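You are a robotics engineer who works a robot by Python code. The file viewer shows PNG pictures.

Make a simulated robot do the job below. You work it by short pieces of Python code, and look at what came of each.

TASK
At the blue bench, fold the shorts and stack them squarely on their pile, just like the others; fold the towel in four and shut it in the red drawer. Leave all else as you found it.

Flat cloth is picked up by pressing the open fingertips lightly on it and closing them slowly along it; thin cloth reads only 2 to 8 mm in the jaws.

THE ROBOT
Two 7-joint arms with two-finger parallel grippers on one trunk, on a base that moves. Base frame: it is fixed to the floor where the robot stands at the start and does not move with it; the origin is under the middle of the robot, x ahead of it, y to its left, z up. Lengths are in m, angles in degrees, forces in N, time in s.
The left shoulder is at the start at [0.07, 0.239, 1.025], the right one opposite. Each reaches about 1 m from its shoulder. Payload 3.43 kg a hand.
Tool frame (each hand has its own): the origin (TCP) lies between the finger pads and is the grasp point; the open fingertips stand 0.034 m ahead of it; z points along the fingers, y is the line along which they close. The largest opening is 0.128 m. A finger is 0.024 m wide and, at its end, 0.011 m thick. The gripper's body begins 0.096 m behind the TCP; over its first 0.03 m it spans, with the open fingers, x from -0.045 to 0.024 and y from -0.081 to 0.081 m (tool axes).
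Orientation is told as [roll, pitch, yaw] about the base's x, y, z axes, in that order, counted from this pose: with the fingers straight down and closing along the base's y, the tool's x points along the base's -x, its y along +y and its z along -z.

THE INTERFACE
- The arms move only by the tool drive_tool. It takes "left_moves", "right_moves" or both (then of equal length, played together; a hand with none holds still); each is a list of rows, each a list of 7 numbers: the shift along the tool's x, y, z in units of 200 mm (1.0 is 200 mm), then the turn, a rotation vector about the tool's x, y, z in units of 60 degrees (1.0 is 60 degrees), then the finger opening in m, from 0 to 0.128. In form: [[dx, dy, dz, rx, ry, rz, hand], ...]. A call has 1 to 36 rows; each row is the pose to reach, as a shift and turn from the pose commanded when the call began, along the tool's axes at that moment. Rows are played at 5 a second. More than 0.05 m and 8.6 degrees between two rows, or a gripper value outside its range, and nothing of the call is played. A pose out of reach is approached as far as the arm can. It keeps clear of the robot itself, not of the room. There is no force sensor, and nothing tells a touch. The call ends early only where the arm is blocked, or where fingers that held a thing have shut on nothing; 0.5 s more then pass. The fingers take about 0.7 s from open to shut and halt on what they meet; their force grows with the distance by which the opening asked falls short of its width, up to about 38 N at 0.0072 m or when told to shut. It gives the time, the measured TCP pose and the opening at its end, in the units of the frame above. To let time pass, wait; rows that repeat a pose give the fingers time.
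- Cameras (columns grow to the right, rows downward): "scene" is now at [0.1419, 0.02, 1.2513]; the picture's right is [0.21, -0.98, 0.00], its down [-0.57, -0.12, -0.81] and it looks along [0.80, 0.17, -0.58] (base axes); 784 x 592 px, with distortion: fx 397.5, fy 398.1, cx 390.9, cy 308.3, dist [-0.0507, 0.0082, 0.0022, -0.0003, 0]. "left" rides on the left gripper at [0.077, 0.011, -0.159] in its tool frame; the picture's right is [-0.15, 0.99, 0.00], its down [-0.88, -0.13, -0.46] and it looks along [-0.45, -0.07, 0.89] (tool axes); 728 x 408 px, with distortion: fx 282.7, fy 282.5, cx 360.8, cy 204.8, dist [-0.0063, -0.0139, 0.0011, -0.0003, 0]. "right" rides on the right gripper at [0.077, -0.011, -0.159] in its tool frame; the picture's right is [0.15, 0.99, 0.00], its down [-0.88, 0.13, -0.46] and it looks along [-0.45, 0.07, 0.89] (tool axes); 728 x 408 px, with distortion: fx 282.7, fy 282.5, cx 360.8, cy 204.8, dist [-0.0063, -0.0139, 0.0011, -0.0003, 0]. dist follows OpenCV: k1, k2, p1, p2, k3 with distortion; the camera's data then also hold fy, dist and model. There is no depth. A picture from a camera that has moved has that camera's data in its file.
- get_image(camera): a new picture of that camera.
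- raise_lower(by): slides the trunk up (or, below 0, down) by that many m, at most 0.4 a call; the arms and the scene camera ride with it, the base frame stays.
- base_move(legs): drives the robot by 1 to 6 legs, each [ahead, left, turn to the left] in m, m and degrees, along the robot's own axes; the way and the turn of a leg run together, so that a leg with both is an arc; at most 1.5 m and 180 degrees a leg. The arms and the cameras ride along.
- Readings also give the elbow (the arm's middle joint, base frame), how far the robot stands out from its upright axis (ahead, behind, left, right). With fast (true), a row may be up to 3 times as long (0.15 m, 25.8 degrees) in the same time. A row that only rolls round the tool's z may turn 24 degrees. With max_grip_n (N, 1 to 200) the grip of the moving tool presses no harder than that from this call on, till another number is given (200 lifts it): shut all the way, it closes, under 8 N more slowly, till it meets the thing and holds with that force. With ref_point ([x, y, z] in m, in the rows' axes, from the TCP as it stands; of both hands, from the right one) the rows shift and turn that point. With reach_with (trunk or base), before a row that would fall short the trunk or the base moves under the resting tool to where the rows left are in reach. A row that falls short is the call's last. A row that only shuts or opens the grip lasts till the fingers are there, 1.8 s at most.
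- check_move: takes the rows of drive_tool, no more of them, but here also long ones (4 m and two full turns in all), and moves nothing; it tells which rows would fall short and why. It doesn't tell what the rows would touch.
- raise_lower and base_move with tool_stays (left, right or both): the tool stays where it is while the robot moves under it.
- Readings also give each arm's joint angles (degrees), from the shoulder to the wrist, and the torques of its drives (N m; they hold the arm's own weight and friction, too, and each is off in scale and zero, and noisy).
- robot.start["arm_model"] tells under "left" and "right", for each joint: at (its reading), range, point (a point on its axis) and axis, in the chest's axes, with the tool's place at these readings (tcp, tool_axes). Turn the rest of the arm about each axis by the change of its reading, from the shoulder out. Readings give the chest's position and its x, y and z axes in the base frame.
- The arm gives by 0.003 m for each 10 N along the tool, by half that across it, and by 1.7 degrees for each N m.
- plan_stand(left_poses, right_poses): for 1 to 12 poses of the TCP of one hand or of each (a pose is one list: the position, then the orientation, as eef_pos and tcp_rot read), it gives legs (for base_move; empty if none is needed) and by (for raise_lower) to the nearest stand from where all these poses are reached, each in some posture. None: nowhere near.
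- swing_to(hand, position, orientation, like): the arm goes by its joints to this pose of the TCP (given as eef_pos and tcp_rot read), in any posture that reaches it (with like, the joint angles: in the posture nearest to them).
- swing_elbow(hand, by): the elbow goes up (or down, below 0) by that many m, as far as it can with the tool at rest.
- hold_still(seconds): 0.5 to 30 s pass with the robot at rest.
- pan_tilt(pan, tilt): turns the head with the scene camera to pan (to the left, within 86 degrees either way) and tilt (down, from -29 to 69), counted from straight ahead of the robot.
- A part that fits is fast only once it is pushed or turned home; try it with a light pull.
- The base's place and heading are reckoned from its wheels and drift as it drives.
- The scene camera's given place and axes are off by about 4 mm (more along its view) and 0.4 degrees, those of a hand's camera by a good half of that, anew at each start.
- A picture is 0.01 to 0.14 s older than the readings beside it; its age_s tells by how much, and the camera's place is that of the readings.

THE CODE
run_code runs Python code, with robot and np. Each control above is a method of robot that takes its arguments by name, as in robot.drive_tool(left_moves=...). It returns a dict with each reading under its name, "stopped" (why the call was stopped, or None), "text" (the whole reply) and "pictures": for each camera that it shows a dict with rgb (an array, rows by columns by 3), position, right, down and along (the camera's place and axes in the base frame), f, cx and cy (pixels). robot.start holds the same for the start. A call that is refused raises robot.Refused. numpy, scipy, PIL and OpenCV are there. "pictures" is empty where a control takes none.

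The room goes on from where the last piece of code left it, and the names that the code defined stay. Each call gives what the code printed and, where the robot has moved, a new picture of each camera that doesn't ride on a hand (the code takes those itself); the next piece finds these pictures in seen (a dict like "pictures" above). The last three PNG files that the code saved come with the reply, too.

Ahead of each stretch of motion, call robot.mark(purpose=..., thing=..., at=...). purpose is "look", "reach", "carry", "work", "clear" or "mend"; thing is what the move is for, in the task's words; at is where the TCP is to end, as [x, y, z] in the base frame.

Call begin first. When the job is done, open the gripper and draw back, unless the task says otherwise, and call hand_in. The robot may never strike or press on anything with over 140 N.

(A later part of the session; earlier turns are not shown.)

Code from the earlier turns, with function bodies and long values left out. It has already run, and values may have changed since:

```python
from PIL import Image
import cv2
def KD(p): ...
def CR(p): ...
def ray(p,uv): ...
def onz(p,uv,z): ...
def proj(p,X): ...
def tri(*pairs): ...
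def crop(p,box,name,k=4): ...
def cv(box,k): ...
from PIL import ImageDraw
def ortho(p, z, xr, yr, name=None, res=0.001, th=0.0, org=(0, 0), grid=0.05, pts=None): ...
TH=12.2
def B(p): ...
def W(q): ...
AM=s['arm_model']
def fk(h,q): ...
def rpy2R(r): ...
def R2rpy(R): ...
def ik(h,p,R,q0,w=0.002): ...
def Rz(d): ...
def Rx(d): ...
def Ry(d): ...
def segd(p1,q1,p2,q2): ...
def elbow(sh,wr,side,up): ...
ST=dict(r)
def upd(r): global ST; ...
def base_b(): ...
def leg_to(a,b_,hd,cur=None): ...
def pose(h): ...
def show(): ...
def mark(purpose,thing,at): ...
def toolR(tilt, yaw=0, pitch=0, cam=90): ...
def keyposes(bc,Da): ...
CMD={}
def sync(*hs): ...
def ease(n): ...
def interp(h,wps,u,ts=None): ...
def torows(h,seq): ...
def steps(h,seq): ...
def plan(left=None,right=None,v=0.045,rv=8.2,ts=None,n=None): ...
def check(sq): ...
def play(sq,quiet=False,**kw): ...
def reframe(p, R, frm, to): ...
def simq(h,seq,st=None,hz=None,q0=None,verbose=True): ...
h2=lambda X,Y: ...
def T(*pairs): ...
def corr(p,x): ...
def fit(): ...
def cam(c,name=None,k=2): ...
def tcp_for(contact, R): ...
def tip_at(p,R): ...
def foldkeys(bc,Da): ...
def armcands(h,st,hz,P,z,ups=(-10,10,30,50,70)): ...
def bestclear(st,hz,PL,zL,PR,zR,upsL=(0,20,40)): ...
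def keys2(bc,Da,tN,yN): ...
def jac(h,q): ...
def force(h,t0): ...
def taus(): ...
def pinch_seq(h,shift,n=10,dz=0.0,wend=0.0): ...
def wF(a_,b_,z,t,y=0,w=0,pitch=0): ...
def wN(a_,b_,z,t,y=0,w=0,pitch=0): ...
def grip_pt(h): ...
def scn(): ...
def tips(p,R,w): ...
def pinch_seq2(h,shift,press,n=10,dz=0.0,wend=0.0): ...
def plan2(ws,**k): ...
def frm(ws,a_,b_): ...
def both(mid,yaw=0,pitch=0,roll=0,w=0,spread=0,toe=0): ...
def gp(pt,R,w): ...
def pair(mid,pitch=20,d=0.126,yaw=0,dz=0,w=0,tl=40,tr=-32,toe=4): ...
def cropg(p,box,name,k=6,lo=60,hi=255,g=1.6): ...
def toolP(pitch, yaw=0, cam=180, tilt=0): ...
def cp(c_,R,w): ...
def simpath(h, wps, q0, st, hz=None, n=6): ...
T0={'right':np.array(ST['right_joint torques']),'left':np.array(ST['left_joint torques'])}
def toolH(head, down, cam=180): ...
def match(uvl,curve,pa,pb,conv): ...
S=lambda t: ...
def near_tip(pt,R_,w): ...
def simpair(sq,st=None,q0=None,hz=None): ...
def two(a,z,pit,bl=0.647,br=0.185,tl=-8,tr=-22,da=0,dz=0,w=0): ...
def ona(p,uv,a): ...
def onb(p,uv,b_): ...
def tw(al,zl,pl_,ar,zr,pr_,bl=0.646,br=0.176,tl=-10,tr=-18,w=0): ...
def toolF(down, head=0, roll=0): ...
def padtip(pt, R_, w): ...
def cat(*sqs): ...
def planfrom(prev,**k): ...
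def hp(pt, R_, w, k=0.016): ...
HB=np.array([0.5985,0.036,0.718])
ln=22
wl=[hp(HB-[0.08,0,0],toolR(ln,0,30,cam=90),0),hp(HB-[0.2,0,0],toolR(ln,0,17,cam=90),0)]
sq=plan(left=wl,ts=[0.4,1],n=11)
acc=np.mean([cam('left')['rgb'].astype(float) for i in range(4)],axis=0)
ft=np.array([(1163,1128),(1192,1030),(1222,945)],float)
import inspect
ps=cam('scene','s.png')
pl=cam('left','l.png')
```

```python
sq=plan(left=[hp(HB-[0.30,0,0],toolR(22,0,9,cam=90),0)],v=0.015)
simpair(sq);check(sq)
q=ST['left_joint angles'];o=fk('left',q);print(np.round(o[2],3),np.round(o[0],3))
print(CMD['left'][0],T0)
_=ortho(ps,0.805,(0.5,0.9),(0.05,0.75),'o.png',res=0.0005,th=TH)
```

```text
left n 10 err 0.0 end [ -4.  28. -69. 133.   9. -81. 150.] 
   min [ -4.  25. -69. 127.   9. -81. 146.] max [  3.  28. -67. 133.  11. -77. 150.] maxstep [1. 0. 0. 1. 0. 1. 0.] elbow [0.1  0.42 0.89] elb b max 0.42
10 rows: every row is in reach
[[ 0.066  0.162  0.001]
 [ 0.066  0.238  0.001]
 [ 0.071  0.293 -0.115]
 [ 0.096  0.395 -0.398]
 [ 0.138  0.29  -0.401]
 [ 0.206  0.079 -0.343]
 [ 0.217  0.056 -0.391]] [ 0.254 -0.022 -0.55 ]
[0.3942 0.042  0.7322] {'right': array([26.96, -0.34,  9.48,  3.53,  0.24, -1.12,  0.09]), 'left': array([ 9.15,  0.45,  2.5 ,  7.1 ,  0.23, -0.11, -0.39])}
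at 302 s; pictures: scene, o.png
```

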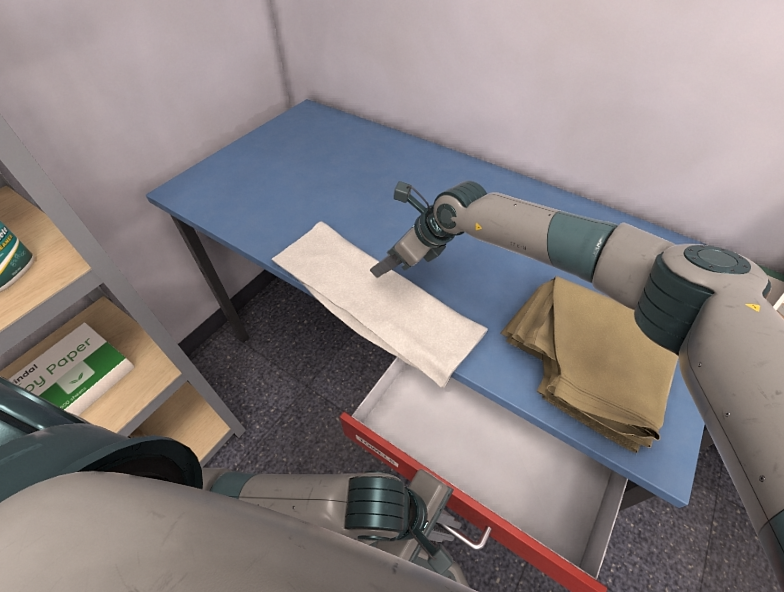

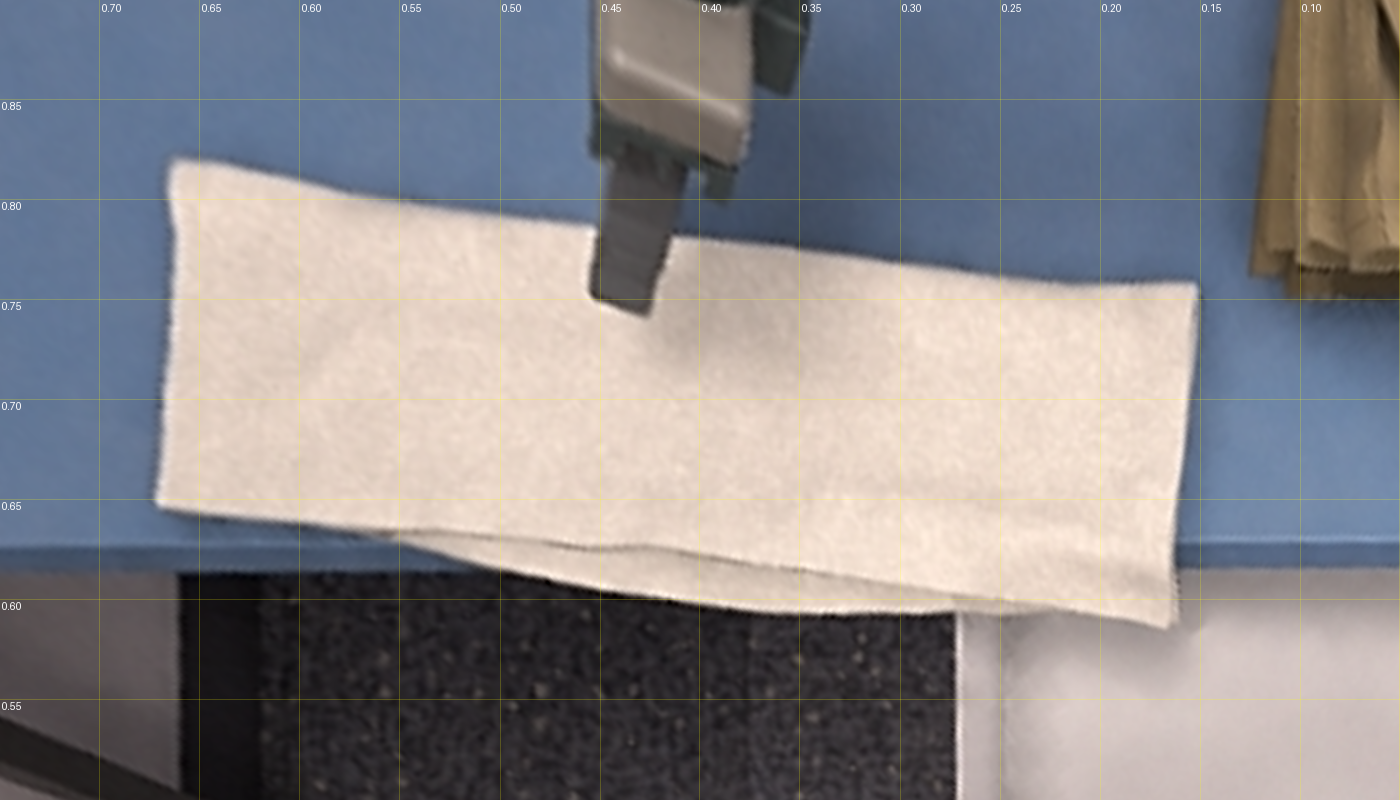

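```python
tg=hp(HB-[0.292,0,0],toolR(22,0,11,cam=90),0)
mark('work','red drawer',tg[0])
sq=plan(left=[hp(HB-[0.262,0,0],toolR(22,0,13,cam=90),0)],v=0.014)
r=play(sq,quiet=True)
e=pose('left')[0]-CMD['left'][0];print(e.round(4),ST['left_opening'] if 'left_opening' in ST else [k for k in ST if 'left' in k])
if not r['stopped'] and e[0]<0.0055:
    sq=plan(left=[tg],v=0.009);r=play(sq)
else: show()
pl=cam('left','l.png')
```

```text
[ 0.0037 -0.0007  0.0019] ['left_eef_pos', 'left_tcp_rot', 'left_width', 'left_joint angles', 'left_joint torques', 'left_elbow', 'trunk travel left (down, up)', "left joints allow a turn about the tool's z of"]
t 305.2 stopped None base [ 0.1358  0.0077 12.1   ] chest z 1.2853
left [0.3072 0.0412 0.7347] rpy [-13.1  22.   85.7] w 0.0117 elbow [0.093 0.42  0.894] 
   q [-5.7, 27.9, -69.6, 133.1, 4.8, -79.5, 148.9] tau [-4.74, 7.25, -2.66, 5.0, 1.51, -1.99, -0.16]
right [0.7351 0.3853 0.8986] rpy [ -0.1  35.1 -90. ] w 0.0515 elbow [ 0.649 -0.07   1.174] 
   q [75.3, -3.1, -97.8, 63.3, -92.6, 42.7, -13.2] tau [27.39, -0.37, 9.57, 2.88, 0.45, -0.99, 0.1]
err left [ 0.0036 -0.0008  0.0021]
at 305 s; pictures: scene, l.png
```

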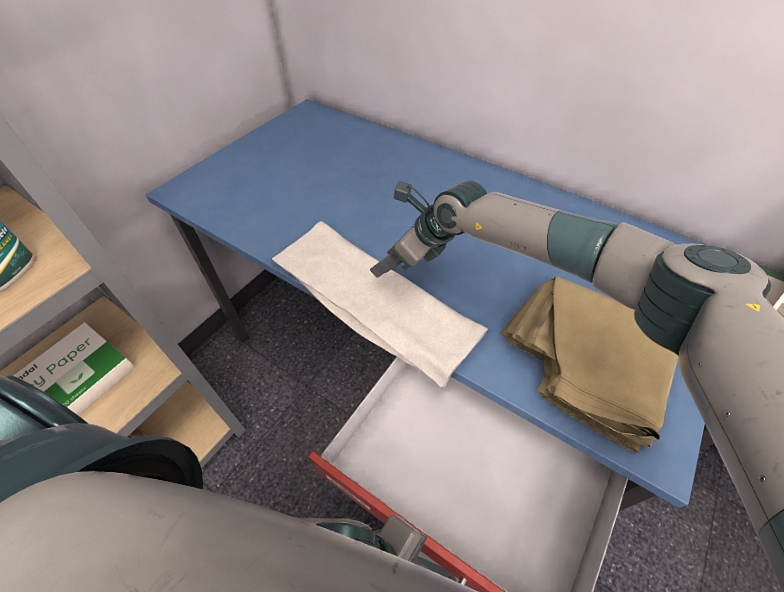

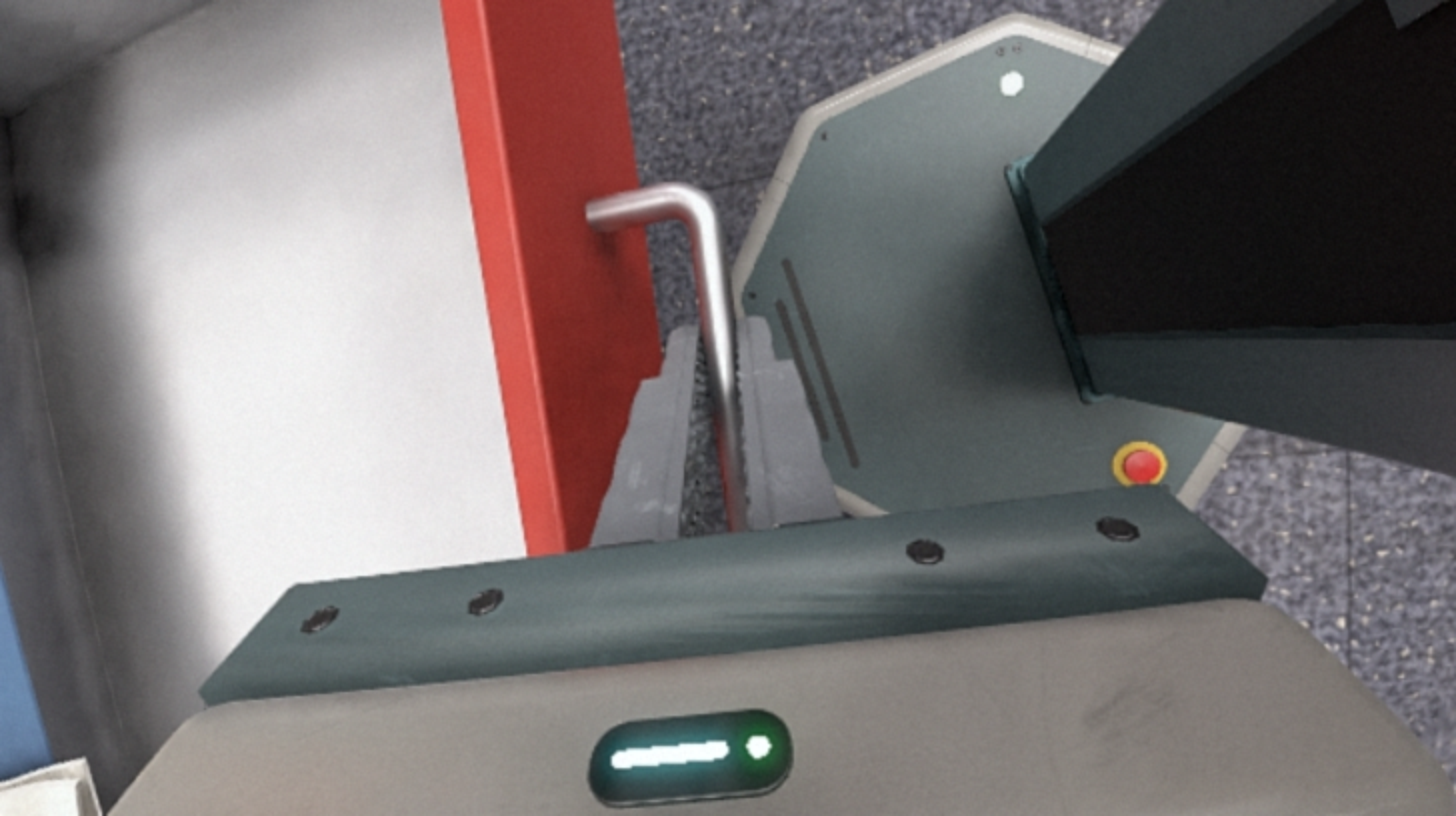

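```python
ps=cam('scene')
p,R=pose('right');w=ST['right_width']
I=Image.fromarray(ps['rgb']).crop((340,230,440,310)).resize((1200,960),Image.BICUBIC);d=ImageDraw.Draw(I)
for sy in (-1,1):
  for sx in (-1,1):
    for th in (0,0.011):
        X=p+0.034*R[:,2]+sx*0.012*R[:,0]+sy*(w/2+th)*R[:,1]
        u=np.array(proj(ps,W(X))).ravel();x,y=(u[0]+0.5-340)*12,(u[1]+0.5-230)*12
        d.ellipse([x-4,y-4,x+4,y+4],outline='red' if th else 'yellow')
I.save('c.png')
_=ortho(ps,0.806,(0.5,0.9),(0.05,0.75),'o.png',res=0.0005,th=TH)
ang=25
Rn=toolF(ang,-4)
wps=[hp(HB-[0.288,0,0],toolR(22,0,11,cam=90),0.028)]
p0,R0,_=wps[0]
wps+= [(p0-0.07*R0[:,2],R0,0.03),((0.36,0.22,0.86),toolR(15,0,35,cam=90),0.05),padtip((0.57,0.417,0.78),Rn,0.07),padtip((0.625,0.417,0.745),Rn,0.07),padtip((0.629,0.417,0.80),Rn,0.0),padtip((0.629,0.417,1.08),Rn,0.0)]
wps=[(np.array(a,float),b,c) for a,b,c in wps]
ql=simpath('left',wps,ST['left_joint angles'],base_b())
Rf=toolR(-35,0,0,cam=-90)
wr=[CMD['right'],cp((0.755,0.405,0.803),Rf,0),cp((0.755,0.405,1.085),Rf,0)]
qr=simpath('right',wr,ST['right_joint angles'],base_b())
print(ST['trunk travel left (down, up)'],[AM['left']['range']])
```

```text
left 1 [0.3  0.07 0.8 ] [ -2.  30. -70. 142.  10. -88. 152.] maxerr 0.0129 elbow [0.11 0.44 0.9 ] max b 0.44
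  left 2 [0.36 0.22 0.86] [ 12.  61. -83. 142. -17. -54. 170.] maxerr 0.064 elbow [0.13 0.62 1.06] max b 0.62
  left 3 [0.55 0.42 0.83] [ -7.  59. -39. 120. -31. -31. 170.] maxerr 0.0413 elbow [0.07 0.6  1.05] max b 0.63
  left 4 [0.61 0.42 0.79] [  2.  53. -43. 110. -28. -27. 167.] maxerr 0.0 elbow [0.12 0.58 1.01] max b 0.6
  left 5 [0.6  0.42 0.81] [  1.  56. -43. 114. -26. -30. 167.] maxerr 0.0 elbow [0.11 0.59 1.03] max b 0.59
  left 6 [0.6  0.42 1.09] [ 31.  77. -46. 142.  18. -49. 155.] maxerr 0.0117 elbow [0.15 0.67 1.2 ] max b 0.67
  right 1 [0.76 0.39 0.84] [ 68. -10. -94.  43. -86.  43. -32.] maxerr 0.0 elbow [ 0.6  -0.03  1.13] max b -0.03
  right 2 [0.76 0.39 1.12] [ 91.  -4. -88.  62. -81.  58. -14.] maxerr 0.0 elbow [ 0.65 -0.06  1.3 ] max b -0.04
[-0.766, 0.174] [[[-66.0, 170.0], [-23.0, 147.0], [-147.0, 147.0], [2.0, 144.0], [-164.0, 164.0], [-115.0, 115.0], [-172.0, 172.0]]]
at 305 s; pictures: c.png, o.png
```

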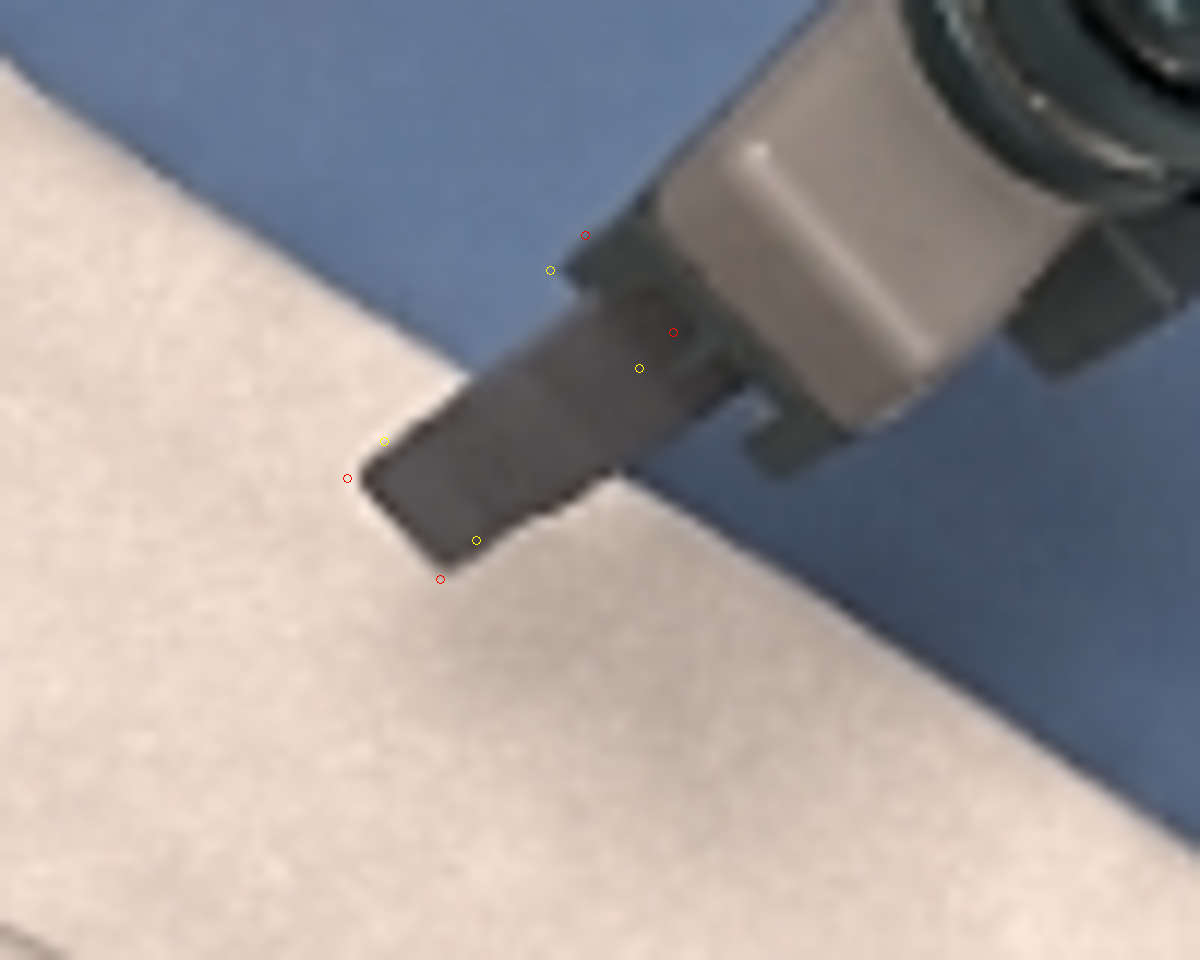

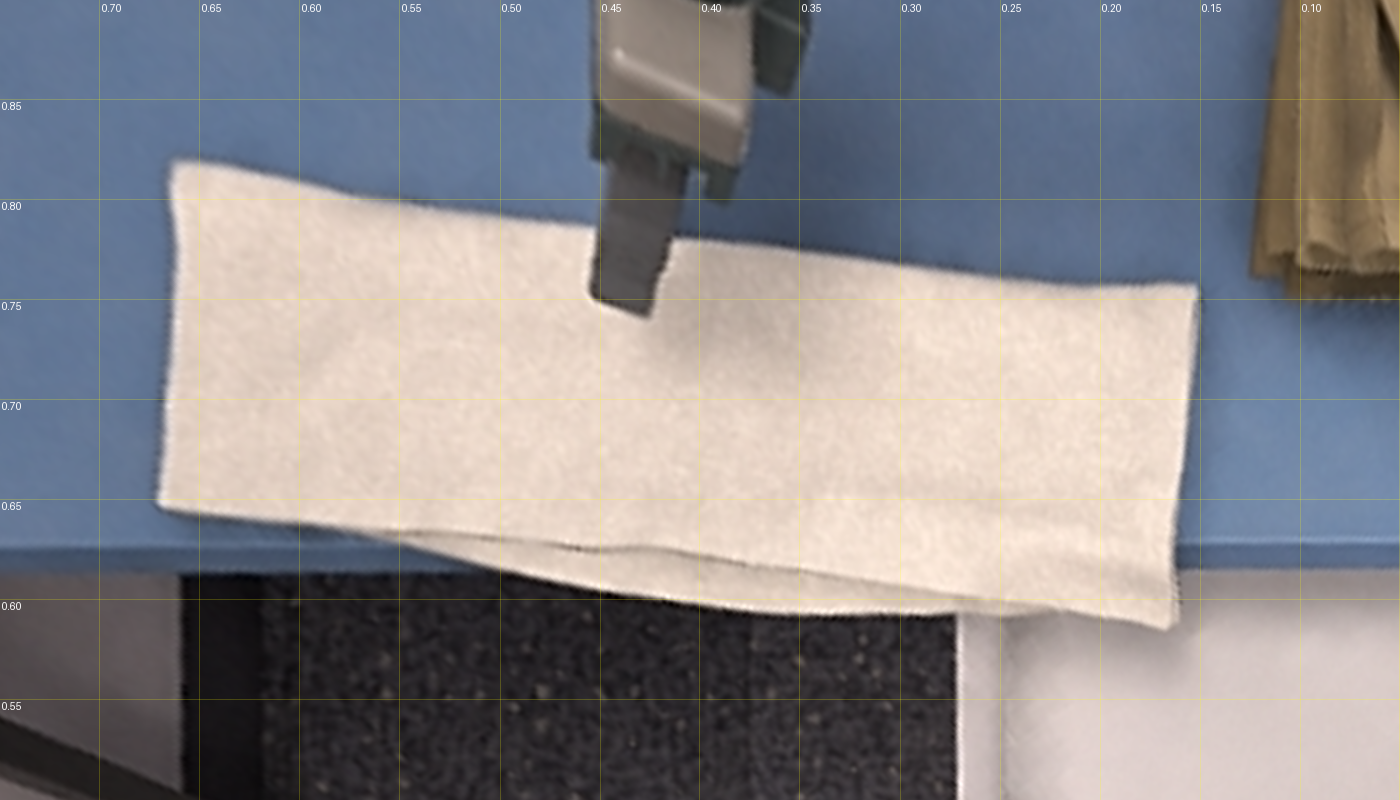

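```python
Rn=toolF(25,-4)
p0,R0=pose('left')
pre=padtip((0.555,0.417,0.775),Rn,0.072)
A=[(p0-0.004*R0[:,2],toolR(22,0,11,cam=90),0.028),((0.296,0.06,0.775),toolR(18,0,20,cam=90),0.028),((0.30,0.16,0.80),toolR(18,0,48,cam=90),0.035),((0.38,0.31,0.83),toolR(8,0,64,cam=90),0.06),pre]
Bq=[(p0-0.004*R0[:,2],toolR(22,0,11,cam=90),0.028),((0.30,0.04,0.785),toolR(12,0,16,cam=90),0.028),((0.35,0.05,0.828),toolR(5,0,36,cam=90),0.028),((0.49,0.2,0.84),toolR(5,0,58,cam=90),0.05),pre]
for wp in (A,Bq):
    sq=plan(left=wp,v=0.04);simpair(sq);check(sq)
    print(np.round([x[0] for x in sq['left']],3)[::2])
```

```text
left n 19 err 0.0023 end [-13.  56. -32. 121. -29. -28. 165.] 
   min [-42.  28. -74. 121. -53. -85. 148.] max [ -4.  57. -25. 142.   7. -28. 170.] maxstep [ 8.  6. 14.  4. 10.  8.  7.] elbow [0.05 0.59 1.04] elb b max 0.59
19 rows: every row is in reach
[[0.306 0.043 0.74 ]
 [0.296 0.058 0.773]
 [0.297 0.099 0.789]
 [0.3   0.153 0.799]
 [0.317 0.214 0.813]
 [0.356 0.28  0.827]
 [0.401 0.332 0.83 ]
 [0.456 0.375 0.829]
 [0.513 0.407 0.825]
 [0.539 0.418 0.822]]
left n 21 err 0.0 end [-11.  58. -36. 121. -32. -30. 170.] 
   min [ -11.   19.  -82.  121.  -33. -102.  147.] max [  9.  58. -36. 142.   7. -30. 170.] maxstep [6. 5. 9. 3. 9. 8. 4.] elbow [0.06 0.6  1.04] elb b max 0.6
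21 rows: every row is in reach
[[0.306 0.043 0.74 ]
 [0.301 0.04  0.776]
 [0.316 0.043 0.811]
 [0.355 0.052 0.829]
 [0.404 0.087 0.835]
 [0.456 0.144 0.839]
 [0.492 0.205 0.84 ]
 [0.513 0.264 0.838]
 [0.53  0.329 0.833]
 [0.539 0.391 0.826]
 [0.539 0.418 0.822]]
at 305 s; pictures: scene
```

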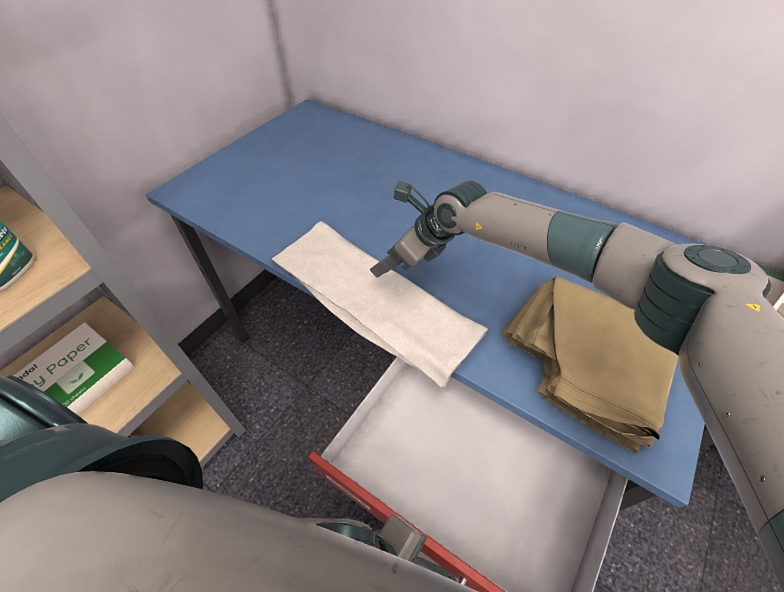

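```python
def boxpts(x,y,z,n=4):
    g=np.stack(np.meshgrid(np.linspace(*x,n),np.linspace(*y,n),np.linspace(*z,n+2)),-1).reshape(-1,3);return g
def handpts(h,p,R,w):
    P={}
    w=max(w,0.004)
    for s,nm in((1,'f+'),(-1,'f-')):
        P[nm]=np.vstack([boxpts((-.012,.012),(s*w/2,s*(w/2+.011)),(-.008,.034),3),boxpts((-.012,.012),(s*w/2,s*(w/2+.019)),(-.05,-.008),3),boxpts((-.014,.014),(s*w/2,s*(w/2+.026)),(-.096,-.05),3)])
    P['body']=np.vstack([boxpts((-.045,.024),(-.081,.081),(-.126,-.096),7),boxpts((-.05,.045),(-.065,.065),(-.26,-.126),5)])
    cy=0.011 if h=='left' else -0.011
    P['cam']=np.vstack([boxpts((.055,.105),(cy-.025,cy+.025),(-.2,-.15),3)])
    return {k:v@R.T+p for k,v in P.items()}
PULL=0.288
def obstacles():
    f=0.638-PULL
    return {'panel':((f,f+.019),(-.215,.30),(.672,.77)),'lwall':((f,.64),(.283,.292),(.675,.762)),'rwall':((f,.64),(-.2,-.19),(.675,.762)),'floor':((f,.75),(-.2,.29),(.67,.687)),
            'handle':((f-.046,f),(-.03,.105),(.712,.724)),'bench':((.632,1.33),(-.273,1.2),(.77,.80)),'pile':((.665,.96),(-.195,.11),(.8,.885))}
def clr(sq,thr=0.03,skip=()):
    O=obstacles()
    for h in sq:
        best={}
        for i,(p,R,w) in enumerate(sq[h]):
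            for k,P in handpts(h,np.array(p),R,w).items():
                for o,bx in O.items():
                    if o in skip: continue
                    lo=np.array([b[0] for b in bx]);hi=np.array([b[1] for b in bx])
                    dd=np.maximum(lo-P,P-hi);d=np.where((dd<0).all(1),dd.max(1),np.linalg.norm(np.maximum(dd,0),axis=1)).min()
                    if d<best.get((k,o),(thr,))[0]:best[(k,o)]=(round(float(d),4),i)
        print(h,best)
    if len(sq)==2:
        from scipy.spatial import cKDTree
        ds=[]
        for l,r_ in zip(sq['left'],sq['right']):
            a=np.vstack(list(handpts('left',np.array(l[0]),l[1],l[2]).values()));b=np.vstack(list(handpts('right',np.array(r_[0]),r_[1],r_[2]).values()))
            ds.append(cKDTree(a).query(b)[0].min())
        print('hand-hand',np.round(min(ds),3),int(np.argmin(ds)))
A=[(p0-0.004*R0[:,2],toolR(22,0,11,cam=90),0.026),((0.297,0.058,0.778),toolR(18,0,19,cam=90),0.026),((0.297,0.16,0.805),toolR(18,0,48,cam=90),0.03),((0.38,0.31,0.84),toolR(8,0,64,cam=90),0.05),pre]
s0={'left':[[p0,R0,0.026]]}
s1=planfrom(s0,left=A[1:],v=0.04)
sqA=cat(s0,s1);clr(sqA);check(sqA)
```

```text
left {('f+', 'handle'): (0.0046, 1), ('f-', 'panel'): (0.0117, 0), ('f-', 'floor'): (0.0211, 0), ('f-', 'handle'): (-0.0059, 1), ('f+', 'panel'): (0.0144, 10), ('f+', 'lwall'): (0.0281, 11)}
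20 rows: every row is in reach
at 305 s; pictures: scene
```

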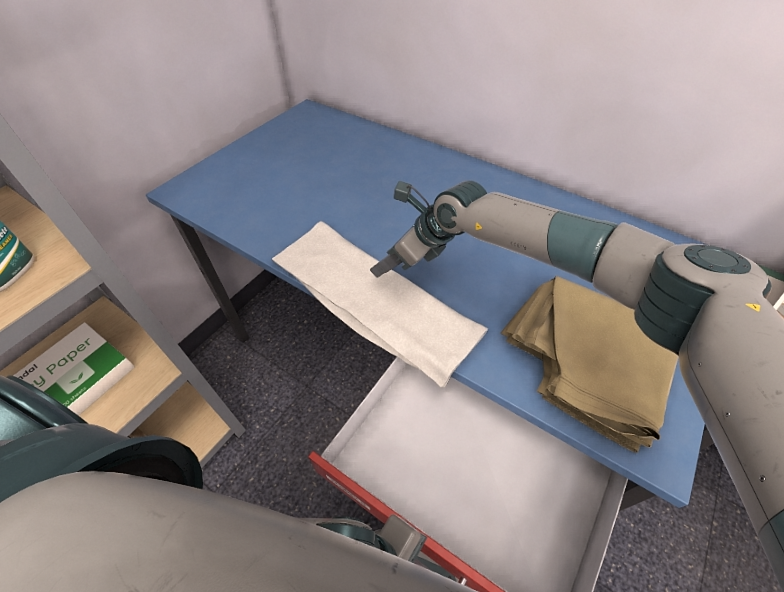

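```python
mark('clear','red drawer',A[1][0])
r=play(s0,quiet=True)
mark('reach','towel',pre[0])
r=play(s1)
pl=cam('left','l.png');pr=cam('right','r.png')
```

```text
t 310.6 stopped None base [ 0.1358  0.0077 12.1   ] chest z 1.2847
left [0.5389 0.4185 0.8214] rpy [-65.1   0.2  85.8] w 0.0718 elbow [0.018 0.551 1.005] 
   q [-20.7, 49.4, -19.9, 121.9, -15.2, -24.5, 145.0] tau [4.06, 14.48, 6.07, 7.98, -0.31, 0.79, 0.0]
right [0.7348 0.3857 0.8987] rpy [ -0.1  35.1 -90. ] w 0.0515 elbow [ 0.649 -0.071  1.173] 
   q [75.4, -2.9, -97.8, 63.5, -92.6, 42.7, -13.1] tau [28.31, 0.36, 9.74, 3.51, 0.43, -1.05, 0.08]
err left [-0.0005  0.0004 -0.0006]
at 311 s; pictures: scene, l.png, r.png
```

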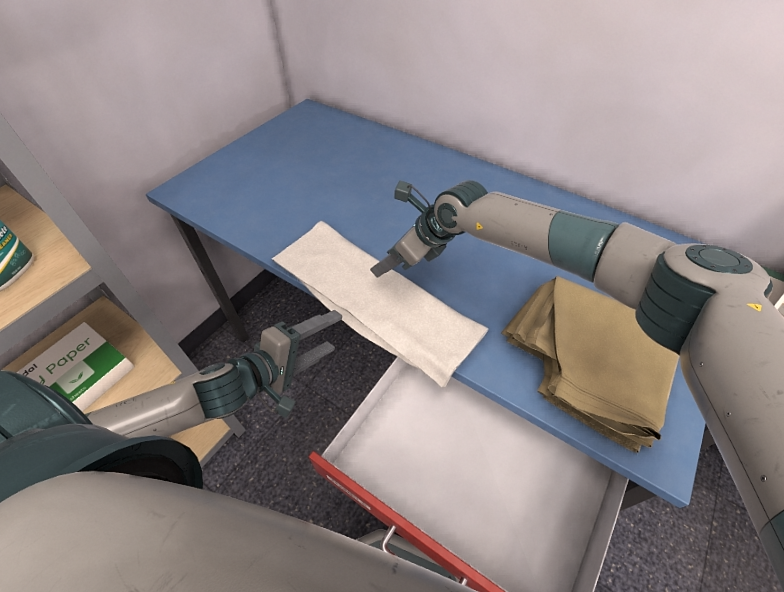

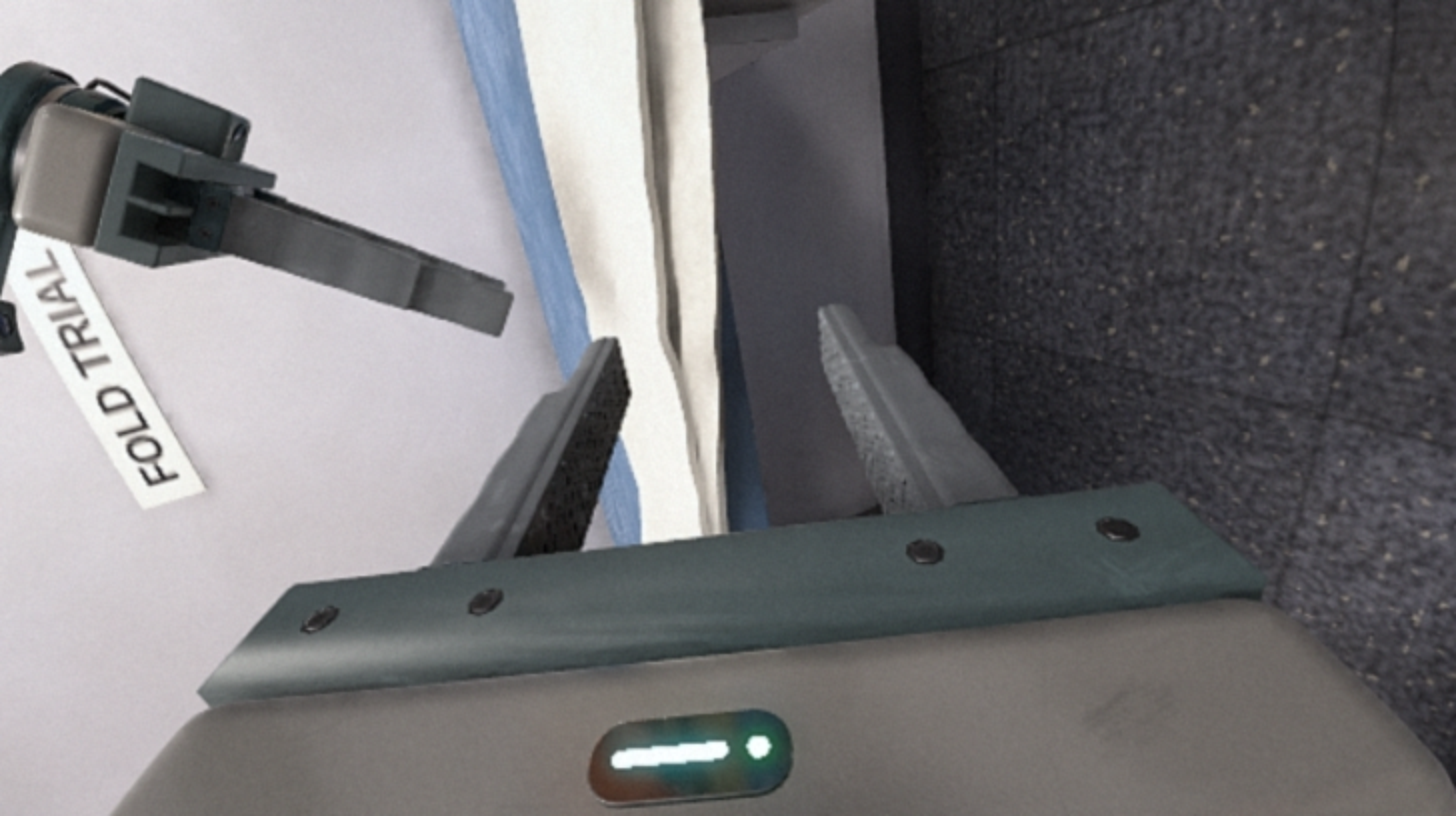

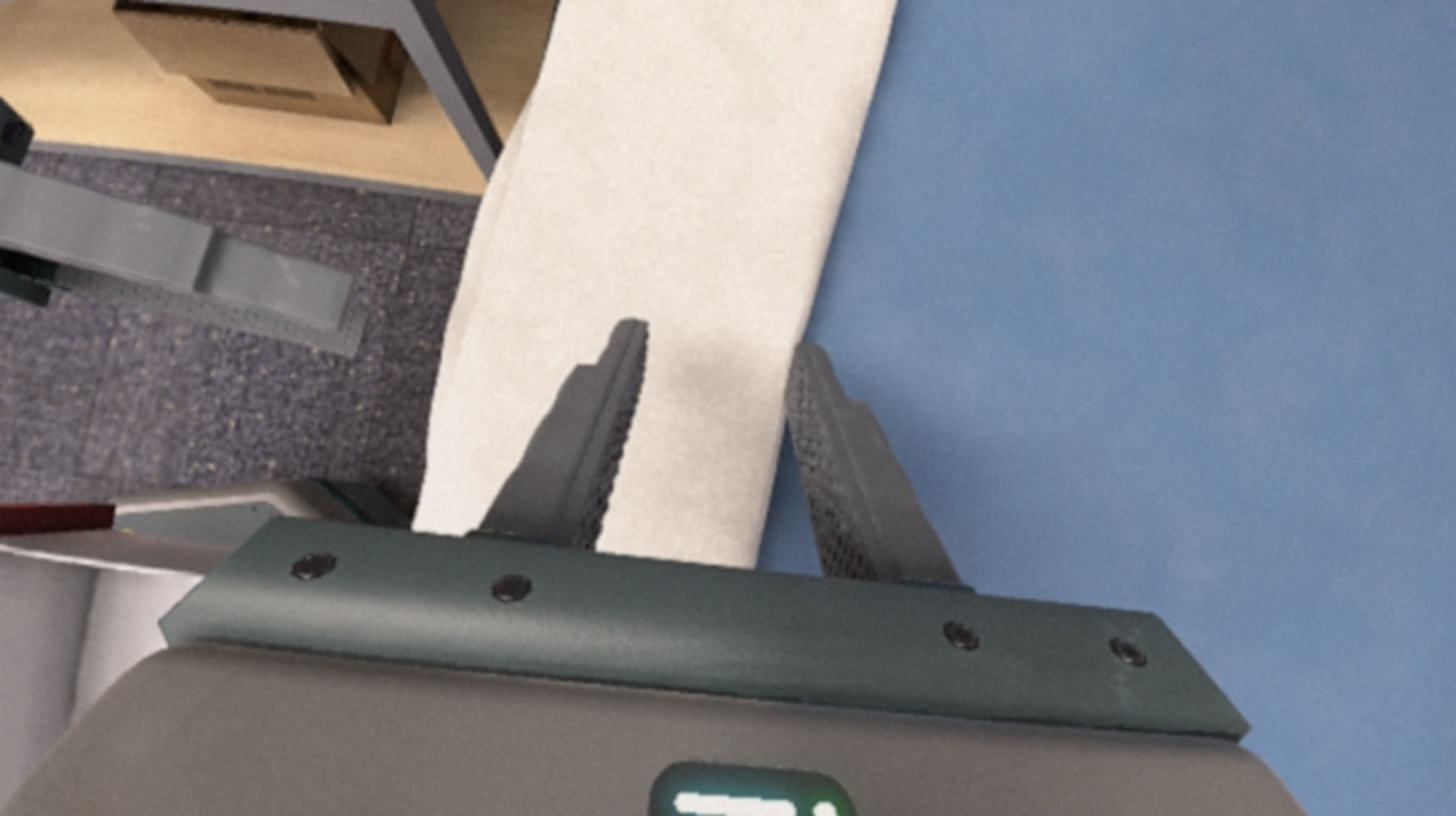

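```python
ps=cam('scene')
def slice_b(p,b_,ar=(0.57,0.68),zr=(0.75,0.85),res=0.0002):
    a=np.arange(ar[0],ar[1],res);z=np.arange(zr[1],zr[0],-res);A_,Z=np.meshgrid(a,z)
    c,s=np.cos(np.radians(TH)),np.sin(np.radians(TH))
    X=np.stack([A_*c-b_*s,A_*s+b_*c,Z],-1).reshape(-1,3)
    Xc=(X-np.array(p['position']))@CR(p);K,D=KD(p)
    x=Xc[:,0]/Xc[:,2];y=Xc[:,1]/Xc[:,2];r2=x*x+y*y;f=1+D[0]*r2+D[1]*r2**2
    xd=x*f+2*D[2]*x*y+D[3]*(r2+2*x*x);yd=y*f+D[2]*(r2+2*y*y)+2*D[3]*x*y
    im=cv2.remap(p['rgb'],(K[0,0]*xd+K[0,2]).reshape(A_.shape).astype(np.float32),(K[1,1]*yd+K[1,2]).reshape(A_.shape).astype(np.float32),cv2.INTER_CUBIC)
    I=Image.fromarray(im);d=ImageDraw.Draw(I,'RGBA')
    for g in np.arange(np.ceil(ar[0]*100)/100,ar[1],0.01): d.line([((g-ar[0])/res,0),((g-ar[0])/res,I.height)],fill=(255,0,0,70));d.text(((g-ar[0])/res+2,2),f'{g:.2f}',fill=(0,200,0,255))
    for g in np.arange(np.ceil(zr[0]*100)/100,zr[1],0.01): d.line([(0,(zr[1]-g)/res),(I.width,(zr[1]-g)/res)],fill=(255,0,0,70));d.text((2,(zr[1]-g)/res),f'{g:.2f}',fill=(0,200,0,255))
    return np.array(I)
Image.fromarray(np.hstack([slice_b(p_,0.418) for p_ in (pl,ps,pr)])).save('sl.png')
Image.fromarray(np.hstack([slice_b(p_,0.408,ar=(0.73,0.83)) for p_ in (pl,ps,pr)])).save('sl2.png')
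print(B(pl['position']),B(pr['position']),B(ps['position']))
```

```text
[0.3834 0.3537 0.8803] [0.7257 0.357  1.0716] [0.2518 0.0591 1.4914]
at 311 s; pictures: sl.png, sl2.png
```

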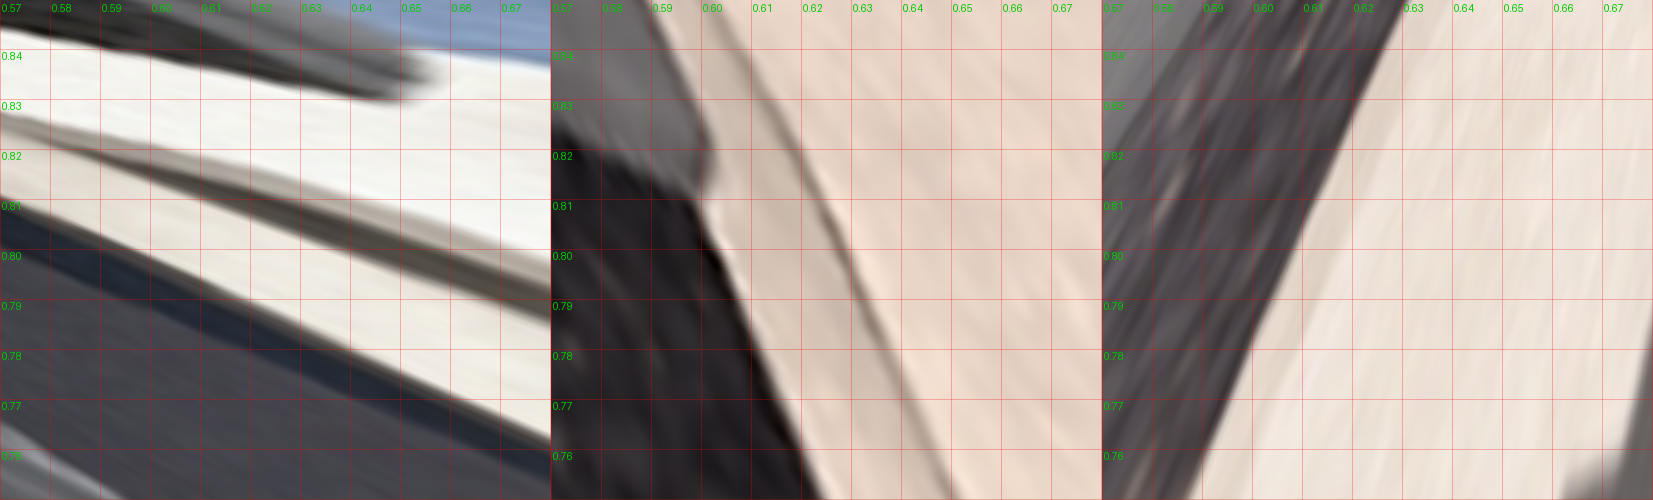

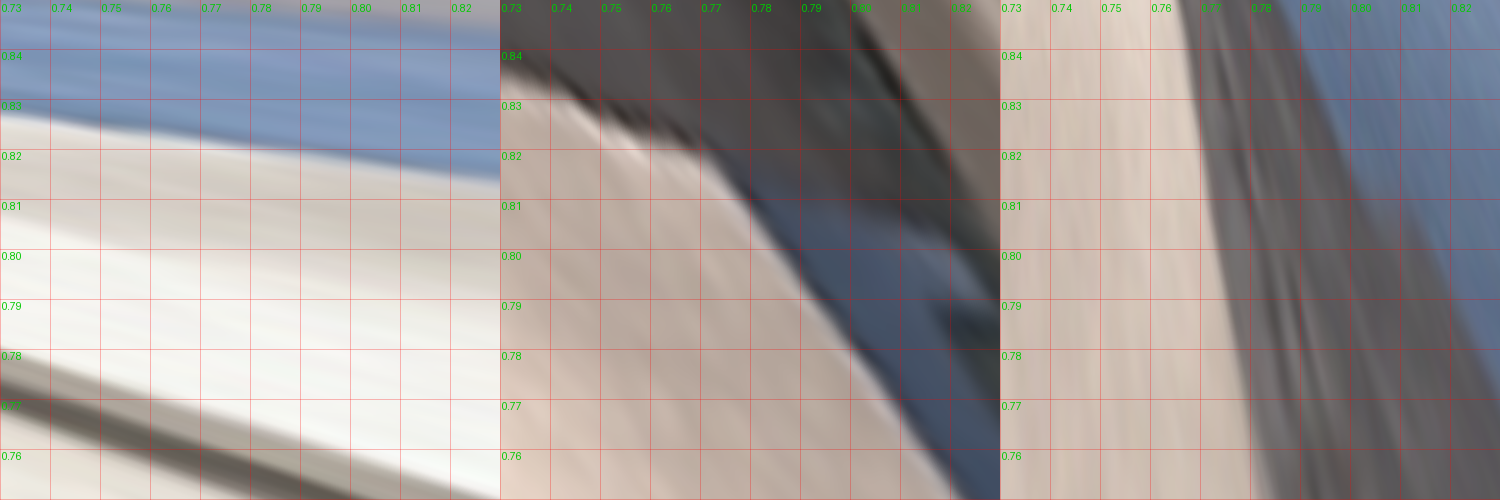

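```python
bn=0.418
yv=Rn[:,1]*np.sign(Rn[2,1])
def fromU(U,w): return padtip(np.array(U)-yv*w,Rn,w)
L0=np.array([0.6255,bn,0.7585])
s1=plan(left=[padtip((0.595,bn+0.001,0.761),Rn,0.074),padtip(L0,Rn,0.072)],v=0.025)
s2={'left':[list(padtip(L0,Rn,w)) for w in (0.064,0.057,0.052,0.052)]}
U0=L0+yv*0.052;U1=np.array([0.6315,bn,0.8056])
rows=[]
for t in np.linspace(1/8,1,8):
    w=0.052+(0.006-0.052)*t;rows.append(list(fromU(U0+(U1-U0)*t,w)))
rows+= [[rows[-1][0],Rn,0.0]]*2
s3={'left':rows}
sq=cat(s1,s2,s3);clr(sq,0.012);print(U0)
mark('reach','towel',rows[-1][0])
r=play(sq)
pl=cam('left','l.png');pr=cam('right','r.png');ps=cam('scene')
_=ortho(ps,0.81,(0.5,0.9),(0.05,0.75),'o.png',res=0.0005,th=TH)
```

```text
left {('f-', 'bench'): (0.0047, 17), ('f+', 'bench'): (0.0021, 17)}
[0.6474 0.4165 0.8056]
t 319.1 stopped None base [ 0.1358  0.0077 12.1   ] chest z 1.2856
left [0.6001 0.4207 0.8186] rpy [-65.5  -0.1  85.9] w 0.0064 elbow [0.076 0.556 0.989] 
   q [-8.3, 48.4, -27.4, 116.0, -11.2, -26.2, 143.5] tau [4.16, 13.59, 5.26, 6.23, 0.04, -0.04, -0.06]
right [0.7349 0.3855 0.8987] rpy [ -0.1  35.1 -90. ] w 0.0515 elbow [ 0.649 -0.071  1.174] 
   q [75.3, -3.0, -97.8, 63.4, -92.6, 42.7, -13.2] tau [27.69, 0.38, 9.75, 3.27, 0.38, -0.99, 0.07]
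err left [0.0006 0.0005 0.0013]
at 319 s; pictures: scene, l.png, r.png, o.png
```

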